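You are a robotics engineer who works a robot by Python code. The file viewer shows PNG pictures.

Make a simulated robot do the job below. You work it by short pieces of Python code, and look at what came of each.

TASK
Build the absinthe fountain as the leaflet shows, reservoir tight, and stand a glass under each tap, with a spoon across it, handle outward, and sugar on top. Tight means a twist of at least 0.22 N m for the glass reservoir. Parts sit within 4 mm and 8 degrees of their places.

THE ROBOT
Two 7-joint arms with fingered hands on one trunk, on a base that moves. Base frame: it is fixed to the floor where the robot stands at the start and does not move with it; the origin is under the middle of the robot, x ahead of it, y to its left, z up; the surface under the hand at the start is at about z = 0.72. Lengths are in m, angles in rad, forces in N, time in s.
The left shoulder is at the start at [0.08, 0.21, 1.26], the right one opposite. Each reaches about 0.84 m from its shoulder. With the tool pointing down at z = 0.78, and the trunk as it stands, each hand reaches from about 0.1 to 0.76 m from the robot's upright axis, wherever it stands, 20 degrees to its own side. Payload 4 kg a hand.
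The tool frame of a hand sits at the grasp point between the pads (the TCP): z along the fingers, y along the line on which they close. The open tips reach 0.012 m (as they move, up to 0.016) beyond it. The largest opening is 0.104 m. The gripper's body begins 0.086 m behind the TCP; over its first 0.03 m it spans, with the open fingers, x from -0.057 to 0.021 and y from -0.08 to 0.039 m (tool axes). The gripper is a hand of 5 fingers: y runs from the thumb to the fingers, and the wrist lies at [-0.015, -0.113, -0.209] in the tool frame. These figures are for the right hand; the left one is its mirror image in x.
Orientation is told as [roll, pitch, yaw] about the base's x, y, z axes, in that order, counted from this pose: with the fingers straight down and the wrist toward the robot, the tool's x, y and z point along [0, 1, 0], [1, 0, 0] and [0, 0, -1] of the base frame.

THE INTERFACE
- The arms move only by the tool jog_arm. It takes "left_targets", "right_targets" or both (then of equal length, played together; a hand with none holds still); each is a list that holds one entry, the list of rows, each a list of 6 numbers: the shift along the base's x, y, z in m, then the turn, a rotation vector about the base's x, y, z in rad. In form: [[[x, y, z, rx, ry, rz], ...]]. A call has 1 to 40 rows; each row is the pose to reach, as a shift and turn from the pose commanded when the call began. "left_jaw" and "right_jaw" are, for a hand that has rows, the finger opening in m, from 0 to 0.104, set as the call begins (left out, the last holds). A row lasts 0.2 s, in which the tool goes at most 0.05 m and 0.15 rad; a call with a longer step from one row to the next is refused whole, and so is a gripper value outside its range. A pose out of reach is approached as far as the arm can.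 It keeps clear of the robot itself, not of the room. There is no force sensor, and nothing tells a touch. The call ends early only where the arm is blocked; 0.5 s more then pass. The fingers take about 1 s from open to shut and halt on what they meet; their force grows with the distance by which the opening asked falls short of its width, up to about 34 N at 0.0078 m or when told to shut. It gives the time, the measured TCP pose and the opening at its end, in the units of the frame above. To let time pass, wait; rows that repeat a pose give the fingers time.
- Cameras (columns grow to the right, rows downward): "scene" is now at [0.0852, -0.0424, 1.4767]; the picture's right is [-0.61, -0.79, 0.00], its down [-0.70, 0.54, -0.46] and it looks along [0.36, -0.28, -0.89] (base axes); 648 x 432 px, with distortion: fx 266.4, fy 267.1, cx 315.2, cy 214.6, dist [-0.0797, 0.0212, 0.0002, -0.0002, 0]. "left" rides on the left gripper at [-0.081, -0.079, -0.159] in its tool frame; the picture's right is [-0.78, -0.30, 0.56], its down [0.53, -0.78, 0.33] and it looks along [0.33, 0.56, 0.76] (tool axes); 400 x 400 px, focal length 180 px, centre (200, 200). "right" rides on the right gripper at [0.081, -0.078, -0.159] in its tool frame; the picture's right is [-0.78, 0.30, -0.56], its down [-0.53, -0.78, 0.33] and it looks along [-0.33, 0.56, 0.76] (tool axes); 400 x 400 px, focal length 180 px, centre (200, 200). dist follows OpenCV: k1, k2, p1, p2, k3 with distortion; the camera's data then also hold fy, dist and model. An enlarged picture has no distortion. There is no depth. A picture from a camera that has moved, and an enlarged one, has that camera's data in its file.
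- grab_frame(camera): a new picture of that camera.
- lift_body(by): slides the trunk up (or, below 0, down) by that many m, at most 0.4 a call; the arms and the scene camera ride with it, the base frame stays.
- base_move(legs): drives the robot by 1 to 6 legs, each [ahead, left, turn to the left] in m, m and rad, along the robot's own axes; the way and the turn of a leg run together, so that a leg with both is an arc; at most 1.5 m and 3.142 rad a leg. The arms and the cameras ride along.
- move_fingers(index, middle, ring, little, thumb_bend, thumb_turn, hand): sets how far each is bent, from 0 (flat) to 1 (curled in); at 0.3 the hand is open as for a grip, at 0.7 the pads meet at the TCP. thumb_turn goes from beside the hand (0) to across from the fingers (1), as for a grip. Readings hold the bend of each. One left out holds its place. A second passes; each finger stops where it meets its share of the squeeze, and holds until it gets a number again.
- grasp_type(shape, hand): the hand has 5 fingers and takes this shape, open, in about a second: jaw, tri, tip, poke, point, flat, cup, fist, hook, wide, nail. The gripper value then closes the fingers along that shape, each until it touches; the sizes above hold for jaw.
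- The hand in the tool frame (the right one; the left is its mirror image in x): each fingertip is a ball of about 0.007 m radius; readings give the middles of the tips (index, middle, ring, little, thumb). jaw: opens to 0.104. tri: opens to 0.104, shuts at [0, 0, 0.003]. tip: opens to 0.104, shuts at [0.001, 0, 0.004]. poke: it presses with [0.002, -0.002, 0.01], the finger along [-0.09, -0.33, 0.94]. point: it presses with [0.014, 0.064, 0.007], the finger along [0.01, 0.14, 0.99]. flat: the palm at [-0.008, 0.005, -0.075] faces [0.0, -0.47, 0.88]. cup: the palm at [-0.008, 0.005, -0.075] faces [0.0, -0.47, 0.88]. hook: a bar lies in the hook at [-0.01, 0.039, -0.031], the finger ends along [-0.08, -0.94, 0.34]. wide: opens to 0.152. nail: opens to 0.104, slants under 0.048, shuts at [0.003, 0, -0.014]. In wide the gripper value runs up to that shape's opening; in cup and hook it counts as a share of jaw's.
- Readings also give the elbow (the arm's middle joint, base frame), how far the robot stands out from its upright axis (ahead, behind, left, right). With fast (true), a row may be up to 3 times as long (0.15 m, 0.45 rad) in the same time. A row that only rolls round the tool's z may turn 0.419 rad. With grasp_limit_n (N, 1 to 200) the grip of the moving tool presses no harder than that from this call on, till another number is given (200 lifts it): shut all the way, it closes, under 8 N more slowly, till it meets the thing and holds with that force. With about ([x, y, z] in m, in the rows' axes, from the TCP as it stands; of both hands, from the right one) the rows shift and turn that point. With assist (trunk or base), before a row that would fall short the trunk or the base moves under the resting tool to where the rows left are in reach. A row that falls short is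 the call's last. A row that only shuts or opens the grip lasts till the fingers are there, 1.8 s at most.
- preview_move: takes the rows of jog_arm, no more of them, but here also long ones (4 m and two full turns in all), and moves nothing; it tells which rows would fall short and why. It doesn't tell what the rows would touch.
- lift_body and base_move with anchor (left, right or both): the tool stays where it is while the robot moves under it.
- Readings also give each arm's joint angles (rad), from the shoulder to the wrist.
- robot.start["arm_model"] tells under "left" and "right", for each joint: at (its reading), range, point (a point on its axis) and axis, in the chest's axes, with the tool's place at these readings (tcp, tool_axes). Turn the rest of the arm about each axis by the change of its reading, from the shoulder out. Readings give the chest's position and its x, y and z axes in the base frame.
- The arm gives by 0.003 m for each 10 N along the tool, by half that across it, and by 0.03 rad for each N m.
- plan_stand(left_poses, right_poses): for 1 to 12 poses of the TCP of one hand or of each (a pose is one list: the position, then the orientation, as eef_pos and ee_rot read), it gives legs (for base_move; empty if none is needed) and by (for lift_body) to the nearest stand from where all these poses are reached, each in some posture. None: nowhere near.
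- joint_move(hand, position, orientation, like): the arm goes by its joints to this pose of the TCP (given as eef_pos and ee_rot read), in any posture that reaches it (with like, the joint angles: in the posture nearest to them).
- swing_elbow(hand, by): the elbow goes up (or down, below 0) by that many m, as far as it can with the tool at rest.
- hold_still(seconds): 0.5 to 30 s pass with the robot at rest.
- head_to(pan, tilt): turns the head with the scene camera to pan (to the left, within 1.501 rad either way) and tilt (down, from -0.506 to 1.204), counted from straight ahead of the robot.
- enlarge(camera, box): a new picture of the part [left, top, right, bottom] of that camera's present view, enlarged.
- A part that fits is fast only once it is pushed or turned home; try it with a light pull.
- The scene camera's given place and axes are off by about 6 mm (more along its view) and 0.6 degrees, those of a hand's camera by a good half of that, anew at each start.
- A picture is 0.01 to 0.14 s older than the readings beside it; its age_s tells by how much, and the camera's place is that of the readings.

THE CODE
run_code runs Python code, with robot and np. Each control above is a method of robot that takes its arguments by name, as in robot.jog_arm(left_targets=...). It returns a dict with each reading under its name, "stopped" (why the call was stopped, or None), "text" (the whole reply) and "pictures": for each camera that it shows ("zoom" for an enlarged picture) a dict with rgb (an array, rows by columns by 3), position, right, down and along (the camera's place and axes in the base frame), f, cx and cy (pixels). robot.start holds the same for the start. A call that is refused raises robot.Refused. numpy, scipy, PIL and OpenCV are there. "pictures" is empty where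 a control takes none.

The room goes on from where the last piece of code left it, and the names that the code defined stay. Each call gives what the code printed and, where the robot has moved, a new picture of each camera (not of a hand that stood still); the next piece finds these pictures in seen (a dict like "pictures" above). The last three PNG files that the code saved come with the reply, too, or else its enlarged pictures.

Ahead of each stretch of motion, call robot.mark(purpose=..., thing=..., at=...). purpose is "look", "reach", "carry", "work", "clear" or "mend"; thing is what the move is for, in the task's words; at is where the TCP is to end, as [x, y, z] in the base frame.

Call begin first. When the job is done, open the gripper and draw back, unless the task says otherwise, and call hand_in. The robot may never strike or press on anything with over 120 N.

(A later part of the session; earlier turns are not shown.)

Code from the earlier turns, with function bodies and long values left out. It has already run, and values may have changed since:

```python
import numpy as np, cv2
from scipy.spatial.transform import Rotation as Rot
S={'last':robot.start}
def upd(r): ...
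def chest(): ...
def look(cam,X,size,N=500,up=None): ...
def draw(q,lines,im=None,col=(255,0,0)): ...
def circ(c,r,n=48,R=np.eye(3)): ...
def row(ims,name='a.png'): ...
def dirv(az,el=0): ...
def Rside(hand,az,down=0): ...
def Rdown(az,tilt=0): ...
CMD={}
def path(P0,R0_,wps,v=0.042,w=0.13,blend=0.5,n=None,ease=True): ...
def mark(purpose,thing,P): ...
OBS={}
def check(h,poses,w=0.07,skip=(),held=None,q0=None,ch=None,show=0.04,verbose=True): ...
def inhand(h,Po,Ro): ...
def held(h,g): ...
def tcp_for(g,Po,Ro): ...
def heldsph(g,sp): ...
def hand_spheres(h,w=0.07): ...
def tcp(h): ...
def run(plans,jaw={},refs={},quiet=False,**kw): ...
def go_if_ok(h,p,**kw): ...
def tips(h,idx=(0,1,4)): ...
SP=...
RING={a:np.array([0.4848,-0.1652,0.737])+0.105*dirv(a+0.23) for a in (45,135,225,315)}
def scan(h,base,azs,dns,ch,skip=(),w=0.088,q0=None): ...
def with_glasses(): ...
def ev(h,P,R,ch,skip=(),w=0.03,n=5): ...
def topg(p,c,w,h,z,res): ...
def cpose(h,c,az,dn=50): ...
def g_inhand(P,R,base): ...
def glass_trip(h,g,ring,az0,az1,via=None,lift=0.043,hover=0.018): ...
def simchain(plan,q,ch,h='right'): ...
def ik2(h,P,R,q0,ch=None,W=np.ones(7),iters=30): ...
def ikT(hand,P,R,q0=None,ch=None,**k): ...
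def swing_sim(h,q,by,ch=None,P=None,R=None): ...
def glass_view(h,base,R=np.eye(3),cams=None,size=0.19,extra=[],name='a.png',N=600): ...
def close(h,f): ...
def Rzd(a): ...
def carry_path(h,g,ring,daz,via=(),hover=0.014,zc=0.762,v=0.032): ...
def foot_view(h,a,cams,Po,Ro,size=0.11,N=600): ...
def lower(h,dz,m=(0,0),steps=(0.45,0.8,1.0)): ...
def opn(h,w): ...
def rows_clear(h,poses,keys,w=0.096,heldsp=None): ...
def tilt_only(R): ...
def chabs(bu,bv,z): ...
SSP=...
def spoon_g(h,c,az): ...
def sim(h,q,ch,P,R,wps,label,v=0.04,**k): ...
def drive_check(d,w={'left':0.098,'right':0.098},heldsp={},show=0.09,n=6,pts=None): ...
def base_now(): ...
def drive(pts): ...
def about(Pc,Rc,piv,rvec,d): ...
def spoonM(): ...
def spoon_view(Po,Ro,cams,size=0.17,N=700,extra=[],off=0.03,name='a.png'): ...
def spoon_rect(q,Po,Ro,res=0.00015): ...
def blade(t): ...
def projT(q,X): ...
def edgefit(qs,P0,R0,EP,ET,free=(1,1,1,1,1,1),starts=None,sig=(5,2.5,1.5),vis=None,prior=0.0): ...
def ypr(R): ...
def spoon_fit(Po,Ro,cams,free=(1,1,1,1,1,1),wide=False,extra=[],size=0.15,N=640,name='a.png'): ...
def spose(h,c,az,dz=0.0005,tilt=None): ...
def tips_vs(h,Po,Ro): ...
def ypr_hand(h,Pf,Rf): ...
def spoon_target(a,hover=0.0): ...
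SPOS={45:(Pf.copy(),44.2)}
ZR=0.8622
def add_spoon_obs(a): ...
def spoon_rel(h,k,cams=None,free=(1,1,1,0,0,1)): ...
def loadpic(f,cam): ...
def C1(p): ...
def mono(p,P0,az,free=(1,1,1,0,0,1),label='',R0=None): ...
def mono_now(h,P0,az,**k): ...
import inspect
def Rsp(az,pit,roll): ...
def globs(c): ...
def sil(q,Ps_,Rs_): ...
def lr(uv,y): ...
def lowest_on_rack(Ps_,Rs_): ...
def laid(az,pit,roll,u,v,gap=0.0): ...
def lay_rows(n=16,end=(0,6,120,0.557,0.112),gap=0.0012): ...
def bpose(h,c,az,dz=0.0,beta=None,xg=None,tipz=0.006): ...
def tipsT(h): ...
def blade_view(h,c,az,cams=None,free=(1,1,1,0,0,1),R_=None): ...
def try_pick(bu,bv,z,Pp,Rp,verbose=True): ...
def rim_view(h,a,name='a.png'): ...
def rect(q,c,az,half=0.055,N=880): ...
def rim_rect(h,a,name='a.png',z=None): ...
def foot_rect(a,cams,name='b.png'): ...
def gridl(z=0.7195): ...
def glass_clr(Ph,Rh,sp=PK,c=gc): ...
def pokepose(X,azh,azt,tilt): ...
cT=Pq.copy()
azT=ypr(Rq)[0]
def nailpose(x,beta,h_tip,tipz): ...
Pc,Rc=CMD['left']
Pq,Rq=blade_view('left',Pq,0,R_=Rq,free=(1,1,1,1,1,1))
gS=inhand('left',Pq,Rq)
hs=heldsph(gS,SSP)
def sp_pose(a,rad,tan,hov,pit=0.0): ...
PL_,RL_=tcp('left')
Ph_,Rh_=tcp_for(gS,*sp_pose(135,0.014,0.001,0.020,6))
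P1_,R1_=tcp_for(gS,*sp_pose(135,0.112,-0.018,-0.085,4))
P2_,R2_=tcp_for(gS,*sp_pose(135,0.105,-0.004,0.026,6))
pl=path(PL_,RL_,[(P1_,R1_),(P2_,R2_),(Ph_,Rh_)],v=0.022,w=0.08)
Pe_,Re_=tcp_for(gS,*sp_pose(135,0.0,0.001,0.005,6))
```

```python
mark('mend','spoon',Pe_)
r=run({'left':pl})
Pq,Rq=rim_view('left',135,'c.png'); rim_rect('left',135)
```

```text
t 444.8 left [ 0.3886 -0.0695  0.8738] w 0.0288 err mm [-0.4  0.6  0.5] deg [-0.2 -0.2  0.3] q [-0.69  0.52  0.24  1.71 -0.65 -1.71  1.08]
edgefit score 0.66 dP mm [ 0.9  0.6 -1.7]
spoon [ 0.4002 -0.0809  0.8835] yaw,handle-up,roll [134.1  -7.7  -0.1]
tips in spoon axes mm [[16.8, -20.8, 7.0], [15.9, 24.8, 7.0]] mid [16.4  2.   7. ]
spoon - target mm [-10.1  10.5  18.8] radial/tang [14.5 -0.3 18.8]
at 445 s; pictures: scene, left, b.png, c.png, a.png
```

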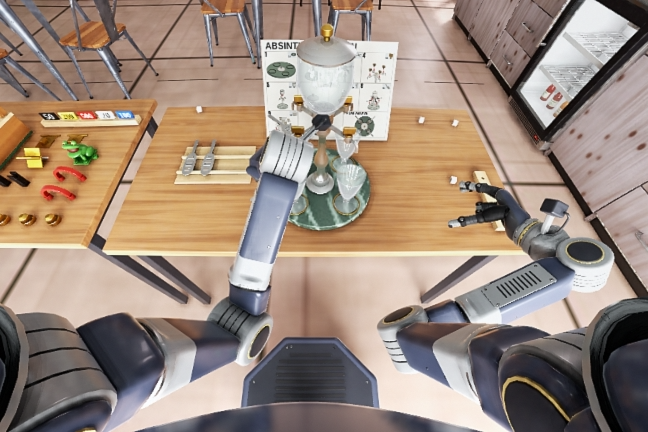

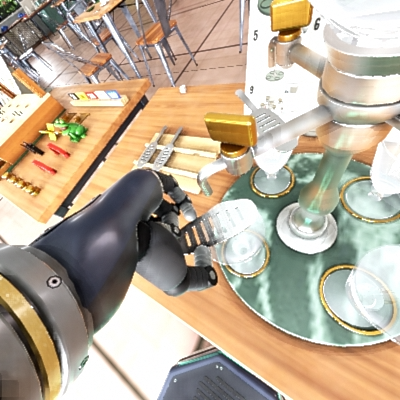

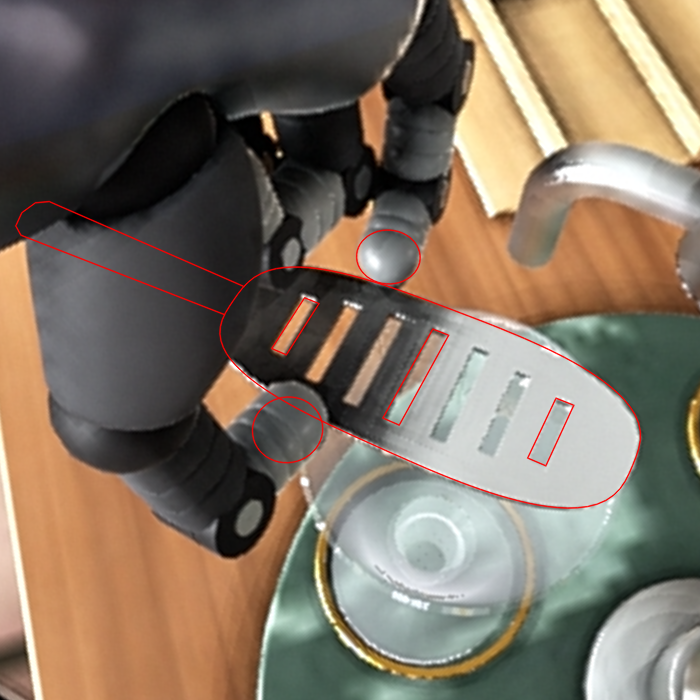

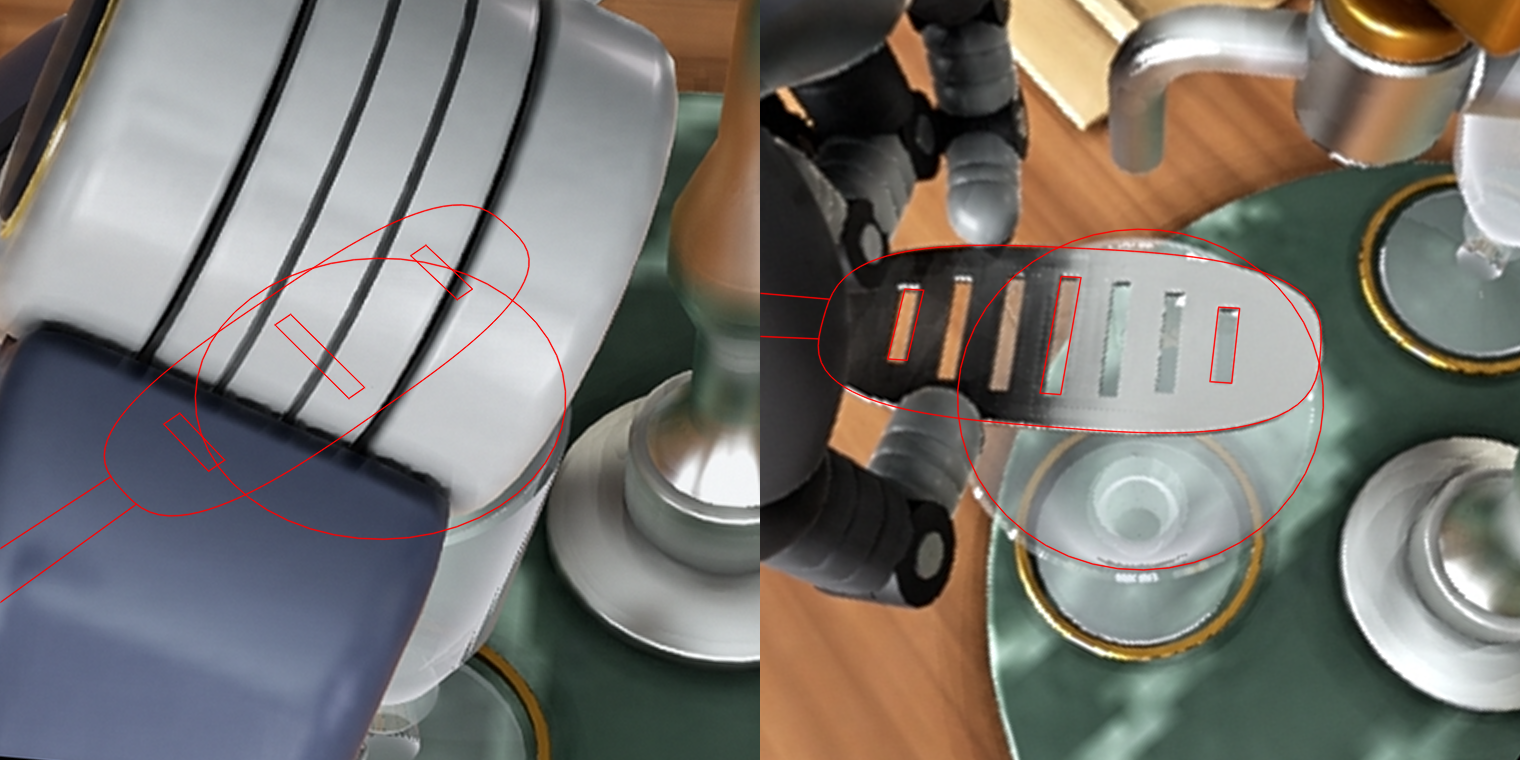

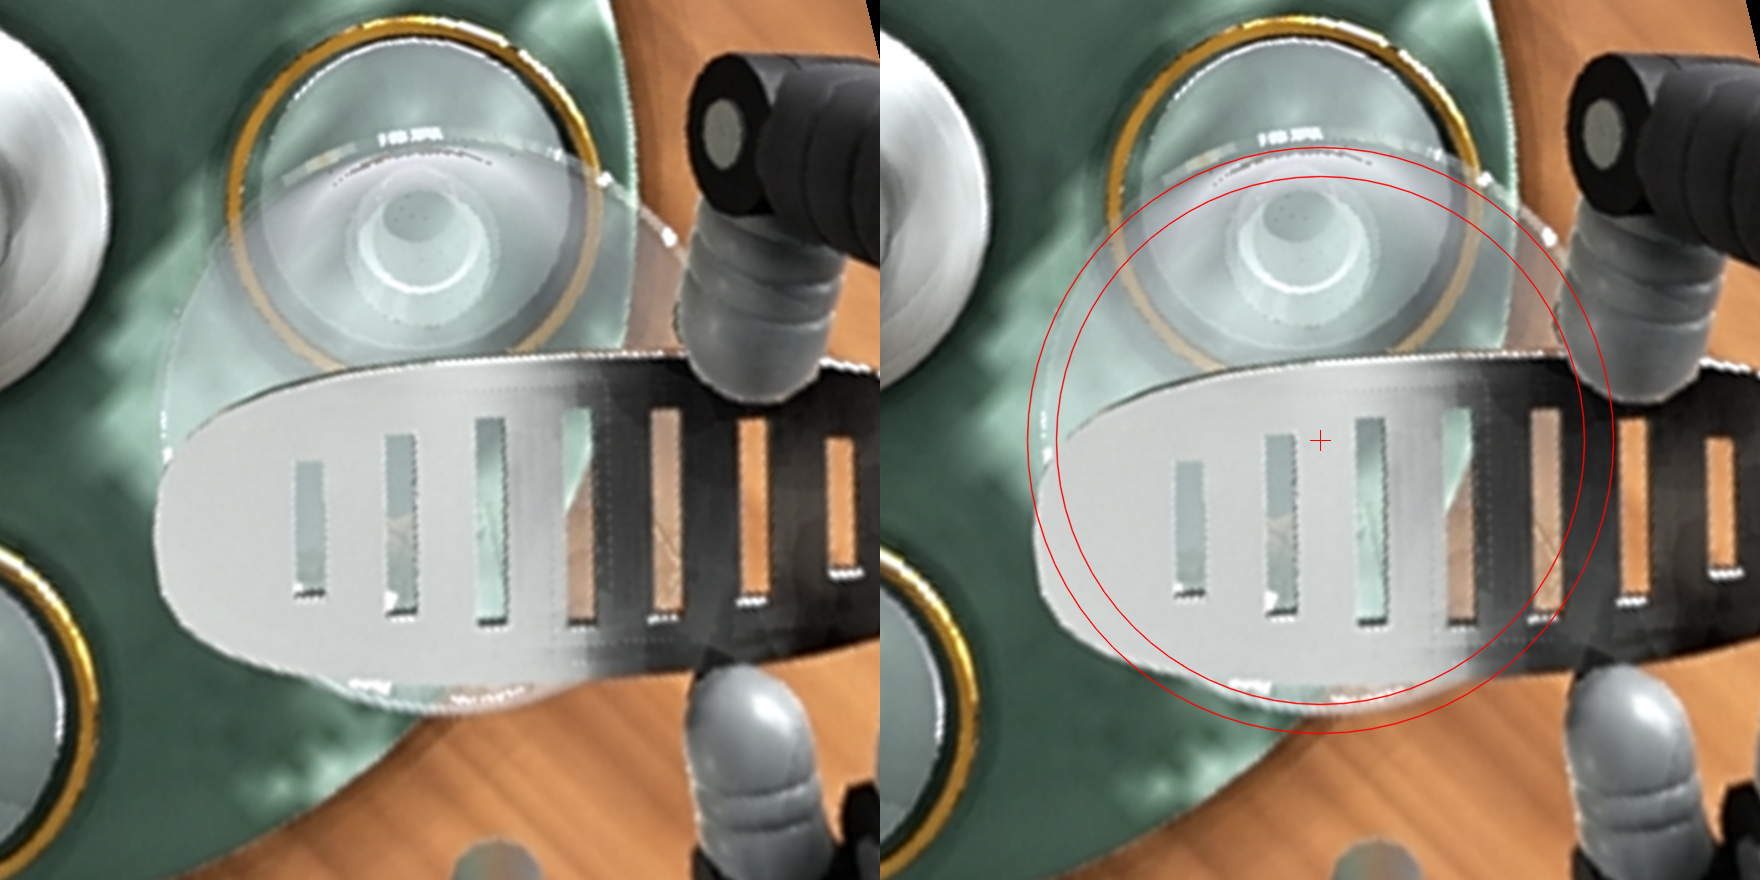

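```python
gS=inhand('left',Pq,Rq)
m_=-0.0127*dirv(135)+0.0014*dirv(225)
Pc,Rc=CMD['left']
pl=[about(Pc,Rc,Pq,np.array([0,0,np.radians(0.8)*a_]),m_*a_+[0,0,-0.0130*b_]) for a_,b_ in ((0.3,0.15),(0.7,0.45),(0.95,0.8),(1,1))]
r=run({'left':pl},refs={'left':CMD['left']})
Pq,Rq=rim_view('left',135,'c.png'); rim_rect('left',135)
```

```text
t 445.8 left [ 0.3961 -0.0801  0.8606] w 0.0288 err mm [-0.7  0.1  0.3] deg [-0.1  0.1 -0.1] q [-0.7   0.52  0.23  1.64 -0.65 -1.67  1.13]
edgefit score 0.66 dP mm [-0.2 -0.1  0.2]
spoon [ 0.4076 -0.0915  0.8704] yaw,handle-up,roll [134.5  -7.    1.3]
tips in spoon axes mm [[16.9, -20.9, 7.2], [15.9, 24.8, 6.1]] mid [16.4  2.   6.6]
spoon - target mm [-2.6 -0.1  5.7] radial/tang [1.8 1.9 5.7]
at 446 s; pictures: scene, left, b.png, c.png, a.png
```

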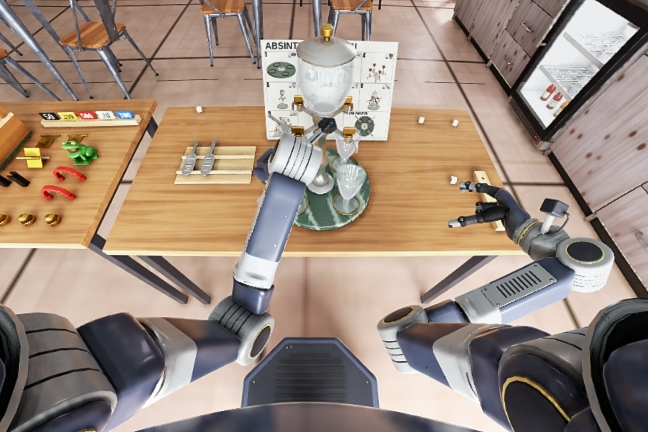

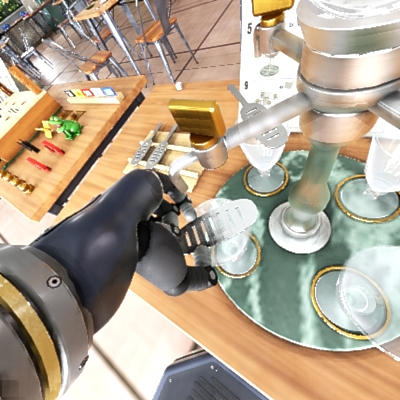

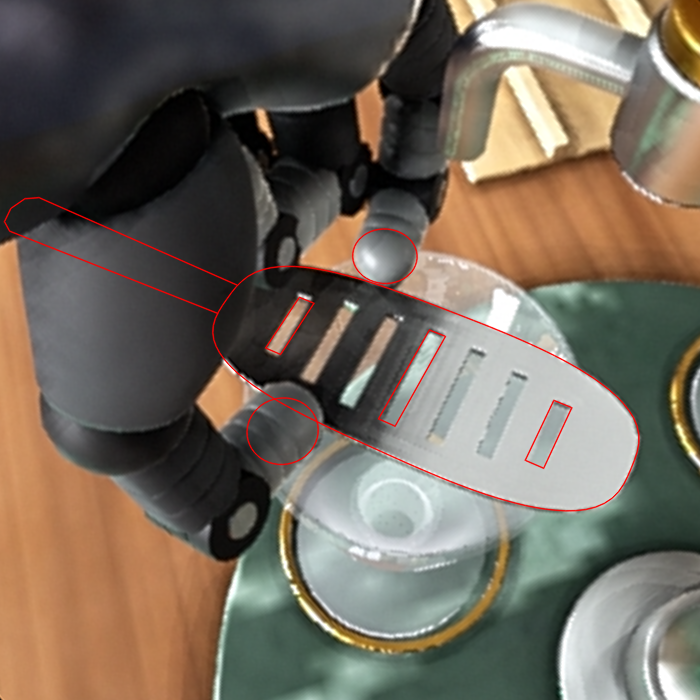

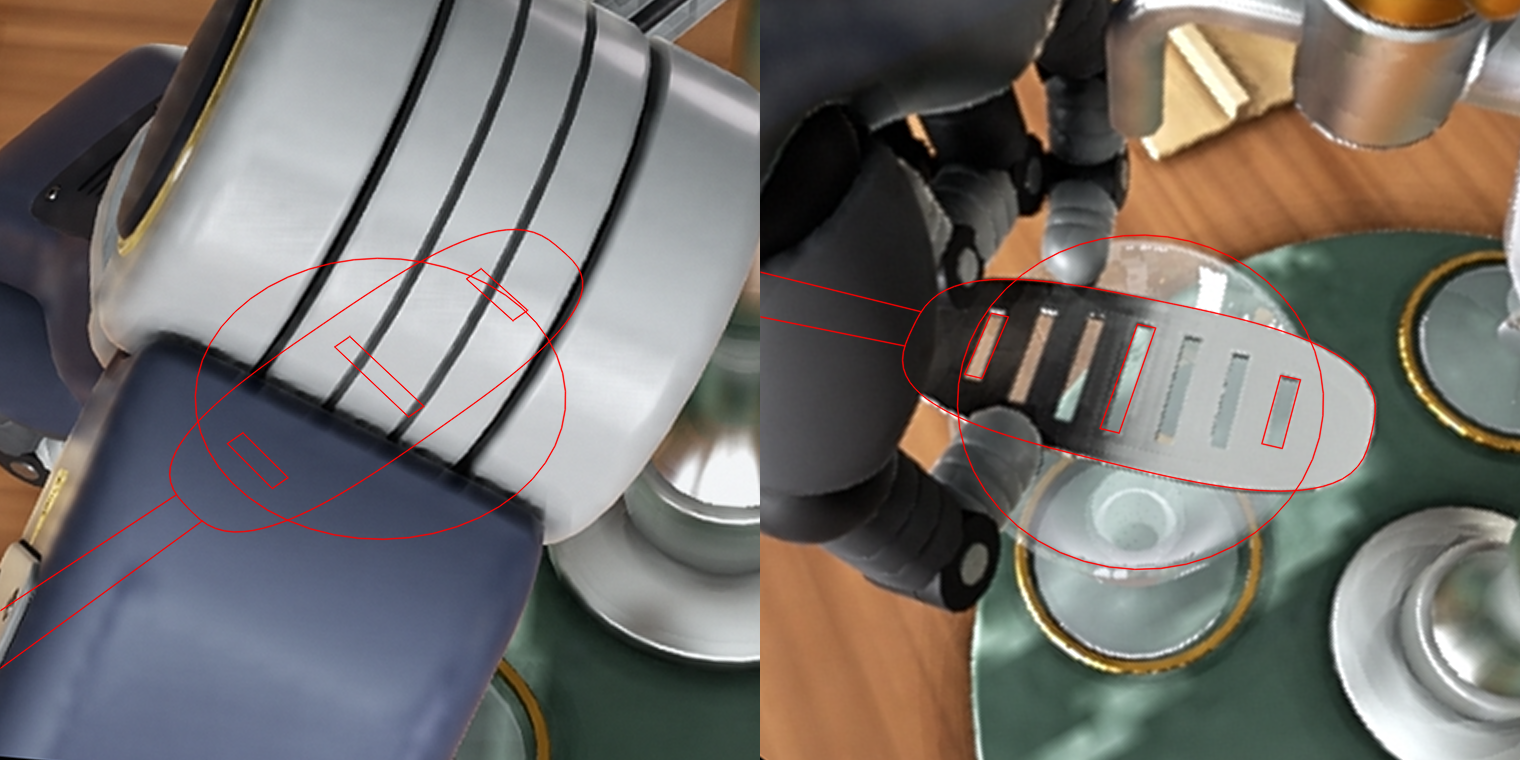

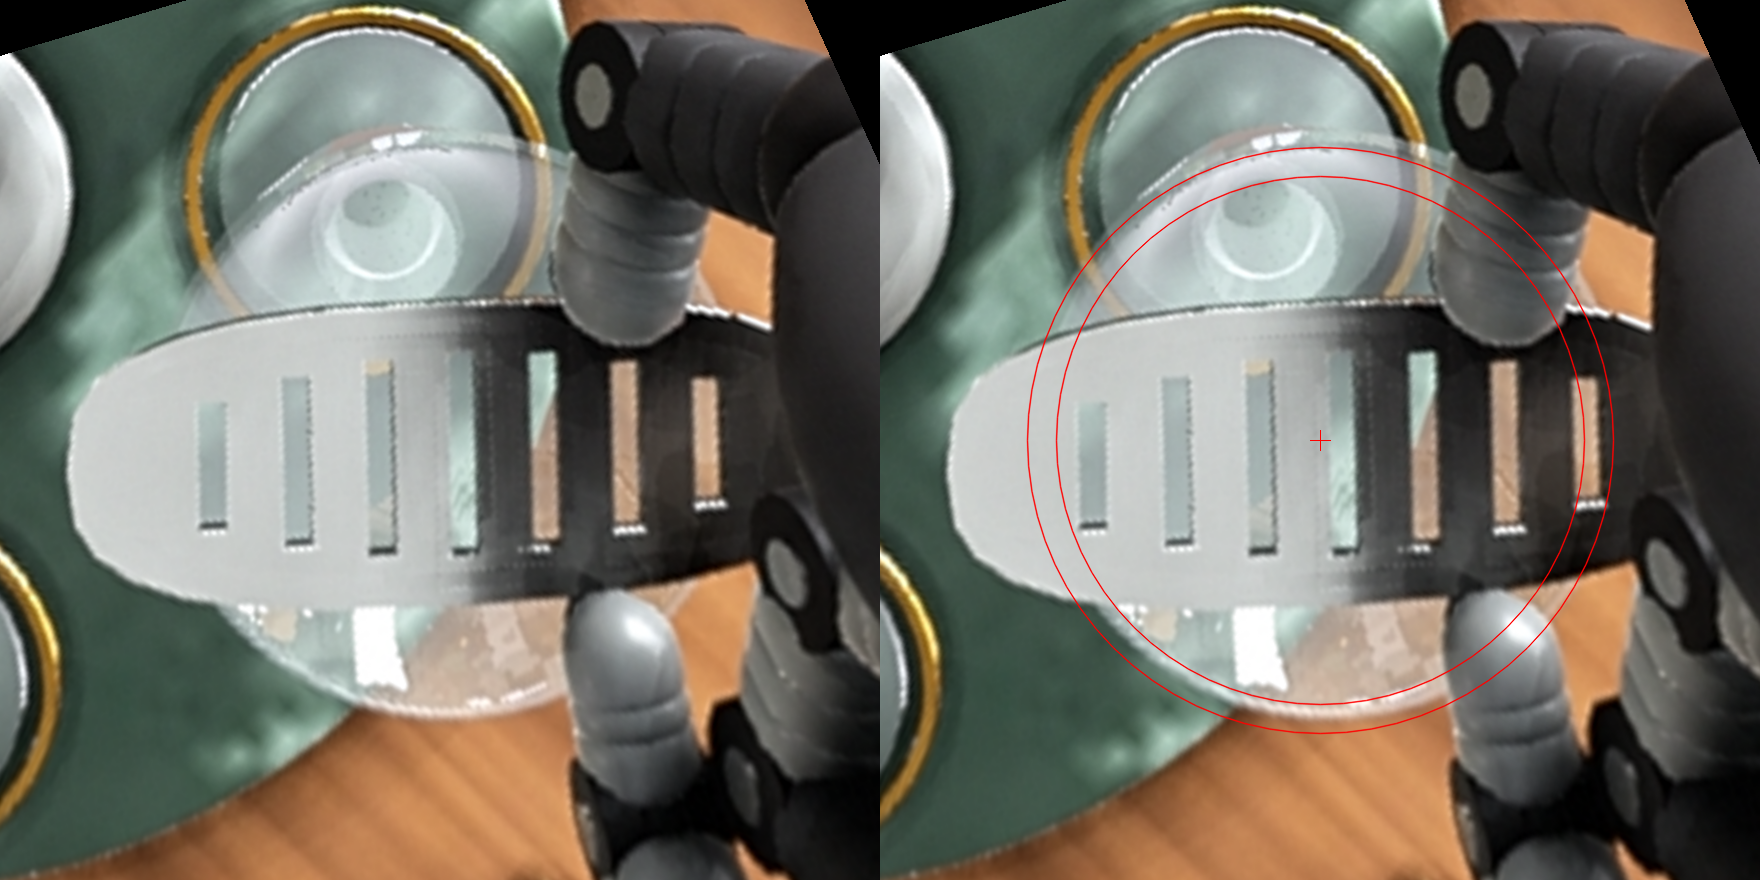

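```python
mark('clear','spoon',CMD['left'][0]+[0,0,0.03])
r=opn('left',0.044); print(np.array(r['left_fingertips'])[[0,4]])
Pq,Rq=blade_view('left',spoon_target(135)[0]+0.0015*dirv(135)+0.002*dirv(225),135,free=(1,1,1,1,1,1)); print(np.round(Rzd(135).T@(Pq-spoon_target(135)[0])*1e3,1))
rim_rect('left',135)
```

```text
t 447.1 left [ 0.3961 -0.08    0.861 ] w 0.0426 err mm [-0.7  0.3  0.6] deg [-0.1  0.  -0.1] q [-0.7   0.52  0.23  1.65 -0.65 -1.67  1.13]
[[-0.0022  0.0287 -0.0132]
 [-0.0011 -0.0298 -0.0146]]
edgefit score 0.59 dP mm [ 0.5  0.1 -0.8]
spoon [ 0.4083 -0.0917  0.8639] yaw,handle-up,roll [134.2  -3.4  -0.3]
tips in spoon axes mm [[18.2, -28.2, 11.1], [17.9, 30.2, 13.0]] mid [18.   1.  12.1]
[ 1.2  1.6 -0.8]
at 447 s; pictures: scene, left, b.png, a.png
```

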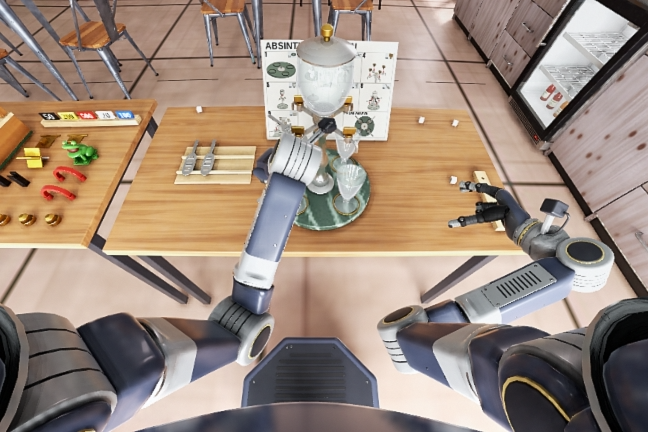

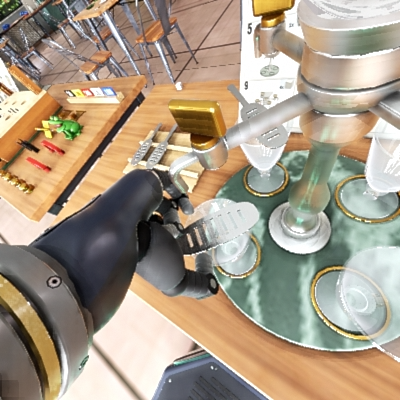

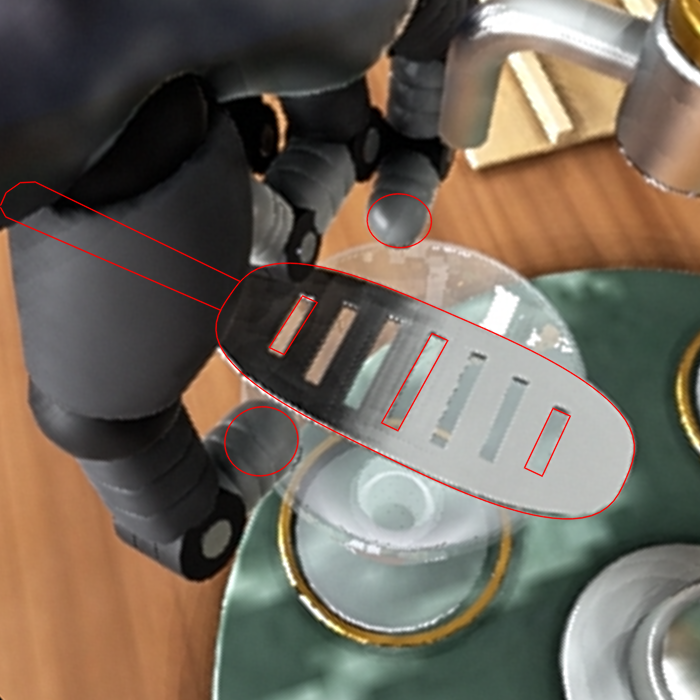

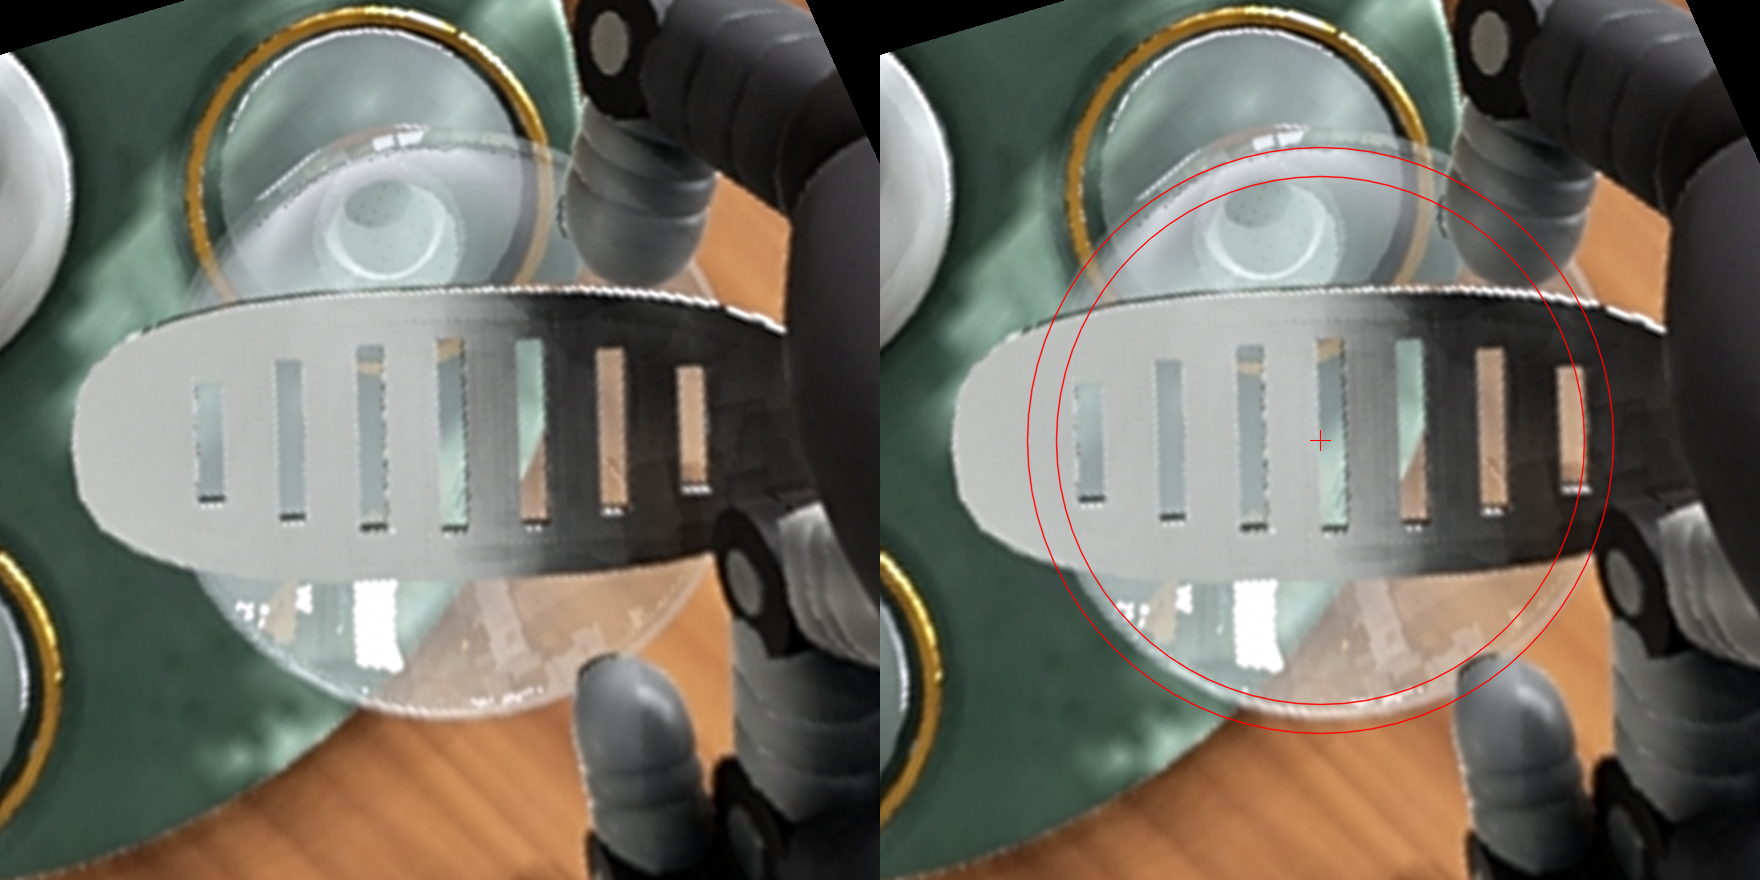

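```python
SPOS[135]=(spoon_target(135)[0]+0.0013*dirv(135)+0.002*dirv(225),134.5); print(SPOS)
add_spoon_obs(135)
o=ikT('left',*tcp('left'),q0=np.array(S['last']['left_joint angles'])); print(type(o), o if not isinstance(o,dict) else {k:np.round(v,3) for k,v in o.items()})
print(OBS['Sb135'],OBS['Sh135'],OBS['leaflet'] if 'leaflet' in OBS else [k for k in OBS])
```

```text
{45: (array([ 0.5588, -0.0911,  0.8637]), 44.2), 135: (array([ 0.4079, -0.0919,  0.8647]), 134.5)}
<class 'dict'> {'q': array([-0.697,  0.525,  0.232,  1.637, -0.654, -1.668,  1.129]), 'ep': np.float64(0.0), 'er': np.float64(0.0), 'elbow': array([ 0.05 , -0.017,  0.881]), 'wrist': array([ 0.271, -0.114,  1.061]), 'marg': np.float64(0.339), 'pts': array([[-0.049,  0.072,  1.221],
       [-0.049,  0.072,  1.151],
       [-0.015,  0.043,  1.073],
       [ 0.05 , -0.017,  0.881],
       [ 0.115, -0.043,  0.95 ],
       [ 0.271, -0.114,  1.061],
       [ 0.31 , -0.094,  1.006]])}
('box', array([ 0.4103, -0.0913,  0.8635]), (0.094, 0.036, 0.003), array([[-0.7071, -0.7071,  0.    ],
       [ 0.7071, -0.7071,  0.    ],
       [ 0.    ,  0.    ,  1.    ]])) ('cap', array([ 0.377 , -0.058 ,  0.8635]), array([ 0.3339, -0.0149,  0.8635]), 0.005) ('box', array([ 0.7625, -0.1916,  0.8515]), (0.42, 0.3, 0.01), array([[-0.0017, -0.4938,  0.8696],
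       [-1.    ,  0.0037,  0.0002],
       [-0.0033, -0.8696, -0.4938]]))
at 447 s; pictures: none, as the robot has not moved
```

```python
import io,contextlib
def quiet(f,*a,**k):
    with contextlib.redirect_stdout(io.StringIO()): return f(*a,**k)
def npose(h,c,az,beta=12,xg=0.0155,ht=0.0042,tipz=-0.014):
    R_=Rot.from_rotvec(np.radians(beta)*dirv(az+90)).as_matrix()@Rdown(az+(-90 if h=='left' else 90))
    return np.array(c)+xg*dirv(az)+[0,0,ht]-R_@np.array([0,0,tipz]),R_
def armpts(h,poses,q0,ch=None):
    out=[];q=q0
    for P_,R_ in poses:
        o=ikT(h,P_,R_,q0=q,ch=ch); q=o['q']; pts=o['pts']
        seg=np.vstack([np.linspace(pts[i],pts[i+1],4) for i in (2,3,4,5)]); sp=np.c_[seg,np.full(len(seg),0.058)]
        HS=np.array(hand_spheres(h,0.06)); sp=np.vstack([sp,np.c_[P_+HS[:,:3]@R_.T,HS[:,3]]]); out.append(sp)
    return out
def armarm(pL,pR,qL=None,qR=None,ch=None):
    A_=armpts('left',pL,np.array(S['last']['left_joint angles']) if qL is None else qL,ch); B_=armpts('right',pR,np.array(S['last']['right_joint angles']) if qR is None else qR,ch)
    n=max(len(A_),len(B_)); res_=[]
    for i in range(n):
        a=A_[min(i,len(A_)-1)]; b=B_[min(i,len(B_)-1)]
        res_.append(int((np.linalg.norm(a[:,None,:3]-b[None,:,:3],axis=2)-a[:,3:4]-b[None,:,3]).min()*1e3))
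    return res_
bB=base_now()[0]; PR_,RR_=tcp('right'); qR_=np.array(S['last']['right_joint angles'])
preP=np.r_[bB+[0.385,0.0],0.80]; preR=npose('right',SP['s2'][0],-10,beta=0)[1]
q_pre,Pa_,Ra_=sim('right',qR_,chabs(*bB,1.15),PR_,RR_,[(preP,preR)],'pre',w=0.05,show=0.05)
for bu,bv,z in ((0.06,0.165,1.15),(0.04,0.18,1.15),(0.07,0.16,1.15),(0.05,0.18,1.18)):
  for nm in ('s2','s1'):
    Pp_,Rp_=npose('right',SP[nm][0],0.2)
    d_=np.r_[np.array([bu,bv])-bB,z-1.15]
    sim('right',q_pre,chabs(bu,bv,z),Pa_+d_,Ra_,[(Pp_+[-0.01,0,0.04],Rp_),(Pp_,Rp_)],'pick %s %s'%(nm,(bu,bv,z)),w=0.046,skip=('spoons','table'),show=0.05)
```

```text
pre: right 18 rows; ik err 0.000 max dq 0.08 marg 0.25 | end q=[-0.79  0.31  0.58  1.78  0.44 -1.75 -1.05] ep=0.000 er=0.00 marg=0.25 elbow=[-0.01 -0.29  0.86] wrist=[ 0.25 -0.25  1.01]
   near: ['G225/hand 48mm r12 s15']
pick s2 (0.06, 0.165, 1.15): right 7 rows; ik err 0.000 max dq 0.27 marg 0.22 | end q=[-0.41  0.88  0.5   0.63  0.29 -1.57 -1.42] ep=0.000 er=0.00 marg=0.44 elbow=[0.34 0.05 0.95] wrist=[0.63 0.08 0.93]
   near: ['Sh135/arm 26mm r3 s1', 'Sh45/arm 43mm r6 s0']
pick s1 (0.06, 0.165, 1.15): right 7 rows; ik err 0.000 max dq 0.30 marg 0.25 | end q=[-0.48  0.96  0.48  0.47  0.29 -1.43 -1.36] ep=0.000 er=0.00 marg=0.43 elbow=[0.34 0.07 0.96] wrist=[0.63 0.14 0.93]
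   near: ['Sh135/arm 30mm r0 s4']
pick s2 (0.04, 0.18, 1.15): right 7 rows; ik err 0.000 max dq 0.30 marg 0.22 | end q=[-0.34  0.96  0.49  0.48  0.26 -1.53 -1.47] ep=0.000 er=0.00 marg=0.45 elbow=[0.34 0.06 0.96] wrist=[0.63 0.08 0.93]
   near: ['Sh135/arm 42mm r2 s2', 'Sh45/arm 43mm r6 s0']
pick s1 (0.04, 0.18, 1.15): right 8 rows; ik err 0.000 max dq 0.31 marg 0.24 | end q=[-0.4   1.05  0.47  0.3   0.27 -1.39 -1.41] ep=0.000 er=0.00 marg=0.26 elbow=[0.35 0.08 0.99] wrist=[0.63 0.14 0.93]
   near: ['Sh135/arm 44mm r0 s4']
pick s2 (0.07, 0.16, 1.15): right 7 rows; ik err 0.000 max dq 0.26 marg 0.22 | end q=[-0.45  0.84  0.5   0.69  0.3  -1.59 -1.4 ] ep=0.000 er=0.00 marg=0.42 elbow=[0.33 0.05 0.94] wrist=[0.63 0.08 0.93]
   near: ['Sh135/arm 18mm r1 s2', 'Sh45/arm 43mm r6 s0']
pick s1 (0.07, 0.16, 1.15): right 7 rows; ik err 0.000 max dq 0.28 marg 0.25 | end q=[-0.51  0.93  0.48  0.54  0.3  -1.46 -1.33] ep=0.000 er=0.00 marg=0.50 elbow=[0.34 0.07 0.96] wrist=[0.63 0.14 0.93]
   near: ['Sh135/arm 23mm r1 s2']
pick s2 (0.05, 0.18, 1.18): right 7 rows; ik err 0.000 max dq 0.31 marg 0.24 | end q=[-0.34  0.92  0.5   0.44  0.26 -1.47 -1.51] ep=0.000 er=0.00 marg=0.41 elbow=[0.34 0.05 0.98] wrist=[0.63 0.08 0.93]
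   near: ['Sh45/arm 43mm r6 s0']
pick s1 (0.05, 0.18, 1.18): right 8 rows; ik err 0.000 max dq 0.32 marg 0.21 | end q=[-0.39  1.02  0.48  0.24  0.27 -1.32 -1.45] ep=0.000 er=0.00 marg=0.21 elbow=[0.35 0.07 1.01] wrist=[0.63 0.14 0.93]
   near: []
at 447 s; pictures: none, as the robot has not moved
```

```python
Pc,Rc=CMD['left']
restL=np.r_[bB+[0.37,0.30],0.88]
wl=[(Pc+0.008*dirv(135)+[0,0,0.010],None),(Pc+0.07*dirv(135)+[0,0,0.032],None),(restL,Rside('left',5,65) if False else Rdown(10))]
preP=np.r_[bB+[0.35,0.0],0.80]; preR=npose('right',SP['s2'][0],-15,beta=0)[1]
pR=path(PR_,RR_,[(preP,preR)],v=0.04,w=0.13)
pL=path(Pc,Rc,wl,v=0.03,w=0.1)
pL=[(Pc+0.002*dirv(135)+[0,0,0.003],Rc)]+pL
print(len(pL),len(pR)); print([np.round(Rzd(135).T@(p_[0]-Pc)*1e3).astype(int).tolist() for p_ in pL[:6]])
check('left',pL,w=0.044,show=0.03,skip=('G135','Sb135')); check('right',pR,w=0.05,show=0.05)
print(armarm(pL,pR))
```

```text
13 18
[[2, 0, 3], [5, 0, 6], [25, 0, 15], [52, 0, 25], [81, -4, 30], [110, -11, 30]]
left 13 rows; ik err 0.000 max dq 0.19 marg 0.20 | end q=[-0.14  0.13  0.62  2.32  0.12 -1.8  -0.26] ep=0.000 er=0.00 marg=0.20 elbow=[-0.03  0.06  0.85] wrist=[0.13 0.16 1.09]
   near: ['arm135/hand 13mm r0 s20', 'Sh135/hand 15mm r0 s14', 'spout135/hand 16mm r0 s20', 'res/hand 30mm r0 s28']
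right 18 rows; ik err 0.000 max dq 0.08 marg 0.30 | end q=[-0.97  0.15  0.67  1.94  0.44 -1.68 -0.88] ep=0.000 er=0.00 marg=0.33 elbow=[-0.04 -0.32  0.85] wrist=[ 0.2  -0.25  1.01]
   near: []
[176, 178, 187, 199, 214, 233, 250, 265, 277, 284, 287, 288, 282, 258, 235, 214, 199, 195]
at 447 s; pictures: none, as the robot has not moved
```

```python
mark('clear','spoon',restL)
r=upd(robot.grasp_type(shape='nail',hand='right'))
r=run({'left':pL,'right':pR},jaw={'right':0.046},refs={'left':CMD['left']})
Pq,Rq,qq=spoon_fit(SPOS[135][0],Rzd(134.5),('scene',),free=(1,1,0,0,0,1),size=0.2,N=800,name='b.png',extra=[circ(np.r_[RING[135][:2],ZR],0.0367)])
As=np.array([0.04,0.18])
drive_check(np.r_[As-bB,0],w={'left':0.044,'right':0.046},pts=[np.array([0,0.22,0]),np.r_[As-bB,0]]) if False else None
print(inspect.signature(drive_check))
```

```text
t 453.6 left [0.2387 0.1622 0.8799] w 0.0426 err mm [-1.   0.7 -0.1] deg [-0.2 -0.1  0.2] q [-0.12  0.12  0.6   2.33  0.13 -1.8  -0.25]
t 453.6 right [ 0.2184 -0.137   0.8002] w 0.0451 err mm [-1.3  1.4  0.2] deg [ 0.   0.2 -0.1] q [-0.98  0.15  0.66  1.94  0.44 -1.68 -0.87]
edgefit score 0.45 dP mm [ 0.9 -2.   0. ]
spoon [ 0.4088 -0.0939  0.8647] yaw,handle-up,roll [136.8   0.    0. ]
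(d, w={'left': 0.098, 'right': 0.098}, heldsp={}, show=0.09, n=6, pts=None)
at 454 s; pictures: scene, right, left, b.png
```

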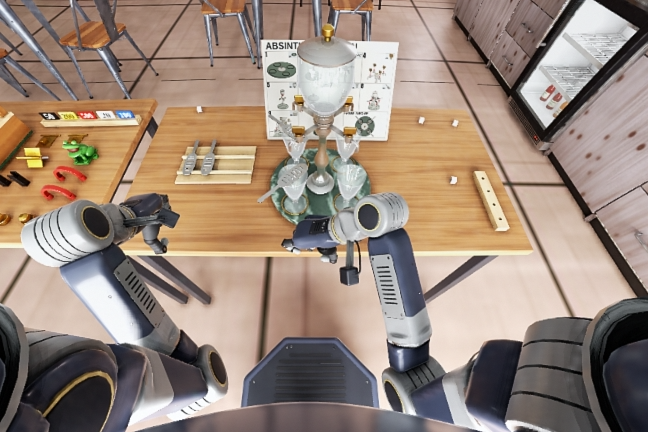

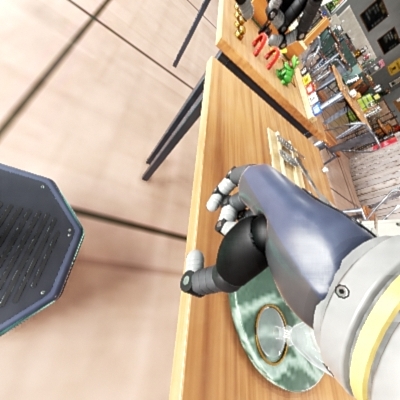

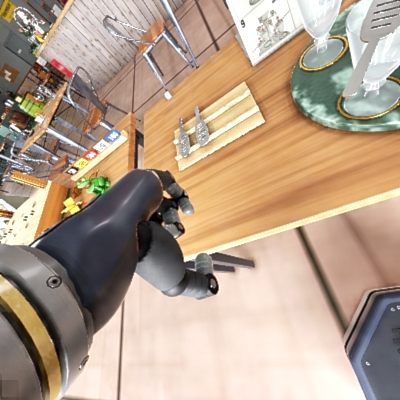

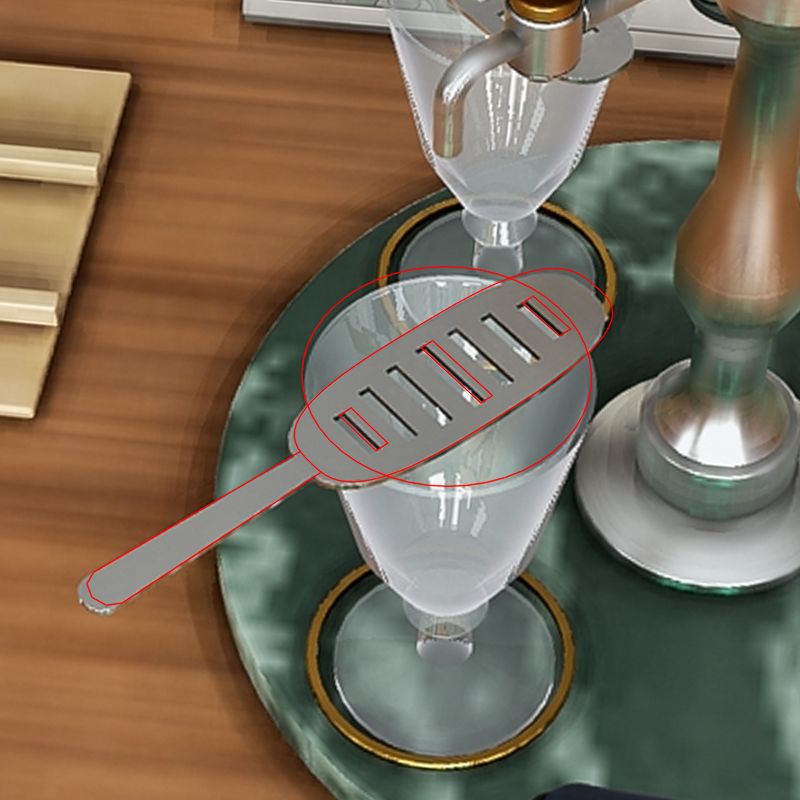

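```python
def drive_chk(pts,w={'left':0.046,'right':0.046},heldsp={},show=0.06,dz=0.0):
    b=base_now()[0]; z=chest()[0][2]; P_=[b]+[np.array(p) for p in pts]
    for h in ('left','right'):
        Ph,Rh=tcp(h); q=np.array(S['last'][h+'_joint angles']); seen_={}
        for i in range(len(P_)-1):
            for s in np.linspace(0,1,7)[1:]:
                bb_=P_[i]+(P_[i+1]-P_[i])*s
                f=io.StringIO()
                with contextlib.redirect_stdout(f): check(h,[(Ph+np.r_[bb_-b,dz],Rh)],w=w[h],held=heldsp.get(h),q0=q,ch=chabs(*bb_,z+dz),show=show)
                for it_ in eval(f.getvalue().split('near:')[1].strip().splitlines()[0]):
                    k,mm=it_.split()[:2]; mm=int(mm[:-2])
                    if k not in seen_ or mm<seen_[k][0]: seen_[k]=(mm,bb_.round(2).tolist())
        print(h,sorted(seen_.items(),key=lambda x:x[1][0])[:7])
drive_chk([(-0.13,0.04),(0.04,0.18)]); drive_chk([(-0.11,0.04),(0.04,0.18)]); drive_chk([(0.04,0.18)])
```

```text
left []
right [('Sh135/hand', (53, [-0.13, -0.02])), ('Sh135/arm', (59, [0.04, 0.18]))]
left []
right [('Sh135/hand', (40, [-0.12, -0.02])), ('Sh135/arm', (59, [0.04, 0.18]))]
left []
right [('Sh135/hand', (3, [-0.07, -0.03])), ('arm135/arm', (38, [-0.02, 0.07])), ('spout135/arm', (43, [-0.02, 0.07])), ('Sb135/hand', (48, [-0.07, -0.03])), ('arm135/hand', (51, [-0.02, 0.07])), ('key135/arm', (56, [-0.02, 0.07])), ('spout135/hand', (56, [-0.02, 0.07]))]
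at 454 s; pictures: none, as the robot has not moved
```

```python
mark('reach','spoon',npose('right',SP['s2'][0],0.2)[0])
r=drive([(-0.13,0.04),(0.04,0.18)])
Pq,Rq,qq=spoon_fit(SP['s2'][0],Rzd(0.2),('scene',),free=(1,1,0,0,0,1),size=0.2,N=800,name='b.png')
```

```text
t 456.8 stopped: None
  left [0.4119 0.4776 0.8793] w 0.0426 nail q [-0.119, 0.127, 0.602, 2.323, 0.126, -1.812, -0.253] elbow [0.14 0.37 0.85]
  right [0.3895 0.1794 0.7988] w 0.0451 nail q [-0.977, 0.152, 0.663, 1.943, 0.443, -1.679, -0.869] elbow [ 0.13 -0.    0.85]
base (array([0.0394, 0.1791]), -0.0020000000000000018)
edgefit score 0.73 dP mm [0.3 0.4 0. ]
spoon [0.5629 0.1956 0.736 ] yaw,handle-up,roll [0.2 0.  0. ]
at 457 s; pictures: scene, right, left, b.png
```

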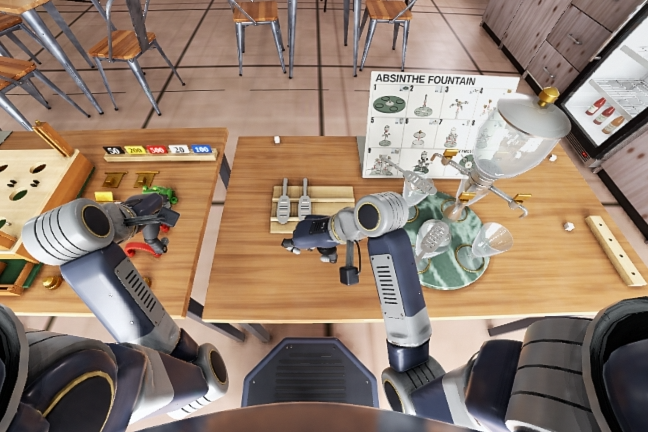

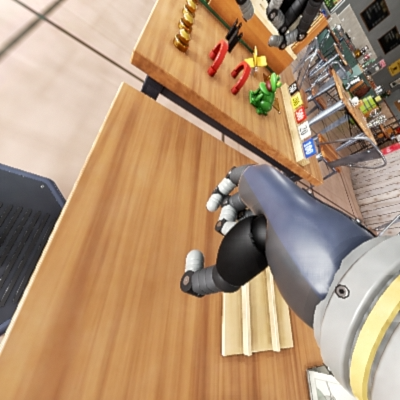

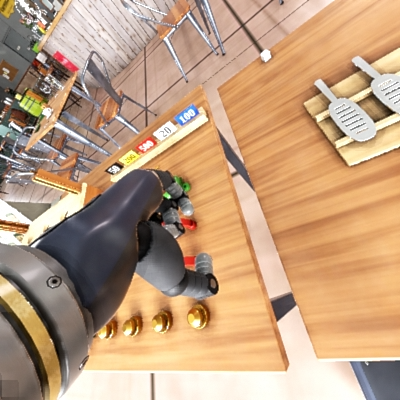

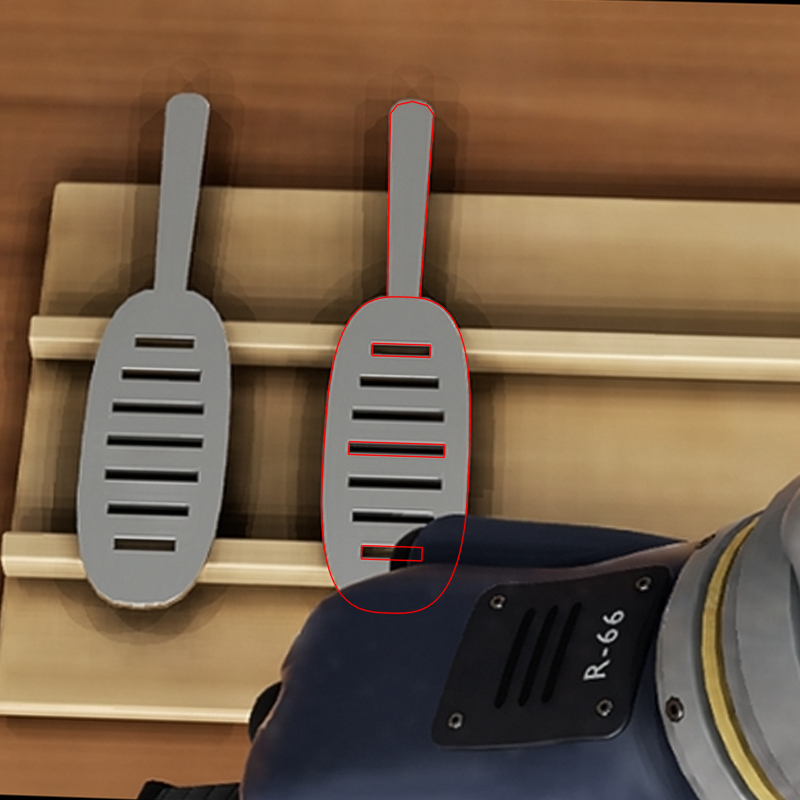

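```python
SP['s2']=(Pq.copy(),0.2)
Pp_,Rp_=npose('right',SP['s2'][0],0.2,beta=13,xg=0.015)
PR_,RR_=tcp('right')
pl=path(PR_,RR_,[(Pp_+[-0.012,0,0.05],Rp_),(Pp_+[0,0,0.012],Rp_)],v=0.03)
check('right',pl,w=0.046,skip=('spoons','table'),show=0.05); print([p_[0].round(3).tolist() for p_ in pl])
r=go_if_ok('right',pl); print(np.array(r['right_fingertips'])[[0,4]])
Pq,Rq=blade_view('right',SP['s2'][0],0.2,free=(1,1,1,0,0,1))
row([draw(look(cm,SP['s2'][0]+[0.015,0,0.008],0.14,700),tips('right',(0,4))) for cm in ('scene','left')],'a.png')
```

```text
right 10 rows; ik err 0.000 max dq 0.22 marg 0.19 | end q=[-0.37  0.96  0.56  0.52  0.21 -1.58 -1.45] ep=0.000 er=0.00 marg=0.43 elbow=[0.34 0.06 0.97] wrist=[0.64 0.08 0.94]
   near: ['Sh135/arm 45mm r2 s4', 'Sh45/arm 50mm r9 s0']
[[0.396, 0.179, 0.798], [0.415, 0.18, 0.796], [0.442, 0.183, 0.792], [0.469, 0.186, 0.789], [0.496, 0.189, 0.785], [0.523, 0.192, 0.782], [0.548, 0.194, 0.776], [0.566, 0.195, 0.761], [0.573, 0.196, 0.745], [0.575, 0.196, 0.739]]
t 459.2 right [0.5752 0.1955 0.7388] w 0.0451 err mm [ 0.4 -0.2  0.2] deg [-0.3 -0.1  0. ] q [-0.37  0.95  0.52  0.55  0.24 -1.59 -1.44]
[[ 0.0009  0.0293 -0.0141]
 [ 0.0012 -0.0307 -0.0147]]
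edgefit score 0.74 dP mm [-0.3  1.2 -0.2]
spoon [0.5626 0.1968 0.7358] yaw,handle-up,roll [0.5 0.  0. ]
tips in spoon axes mm [[15.0, 27.9, 16.8], [14.5, -32.0, 17.7]] mid [14.8 -2.1 17.2]
at 459 s; pictures: scene, right, b.png, a.png
```

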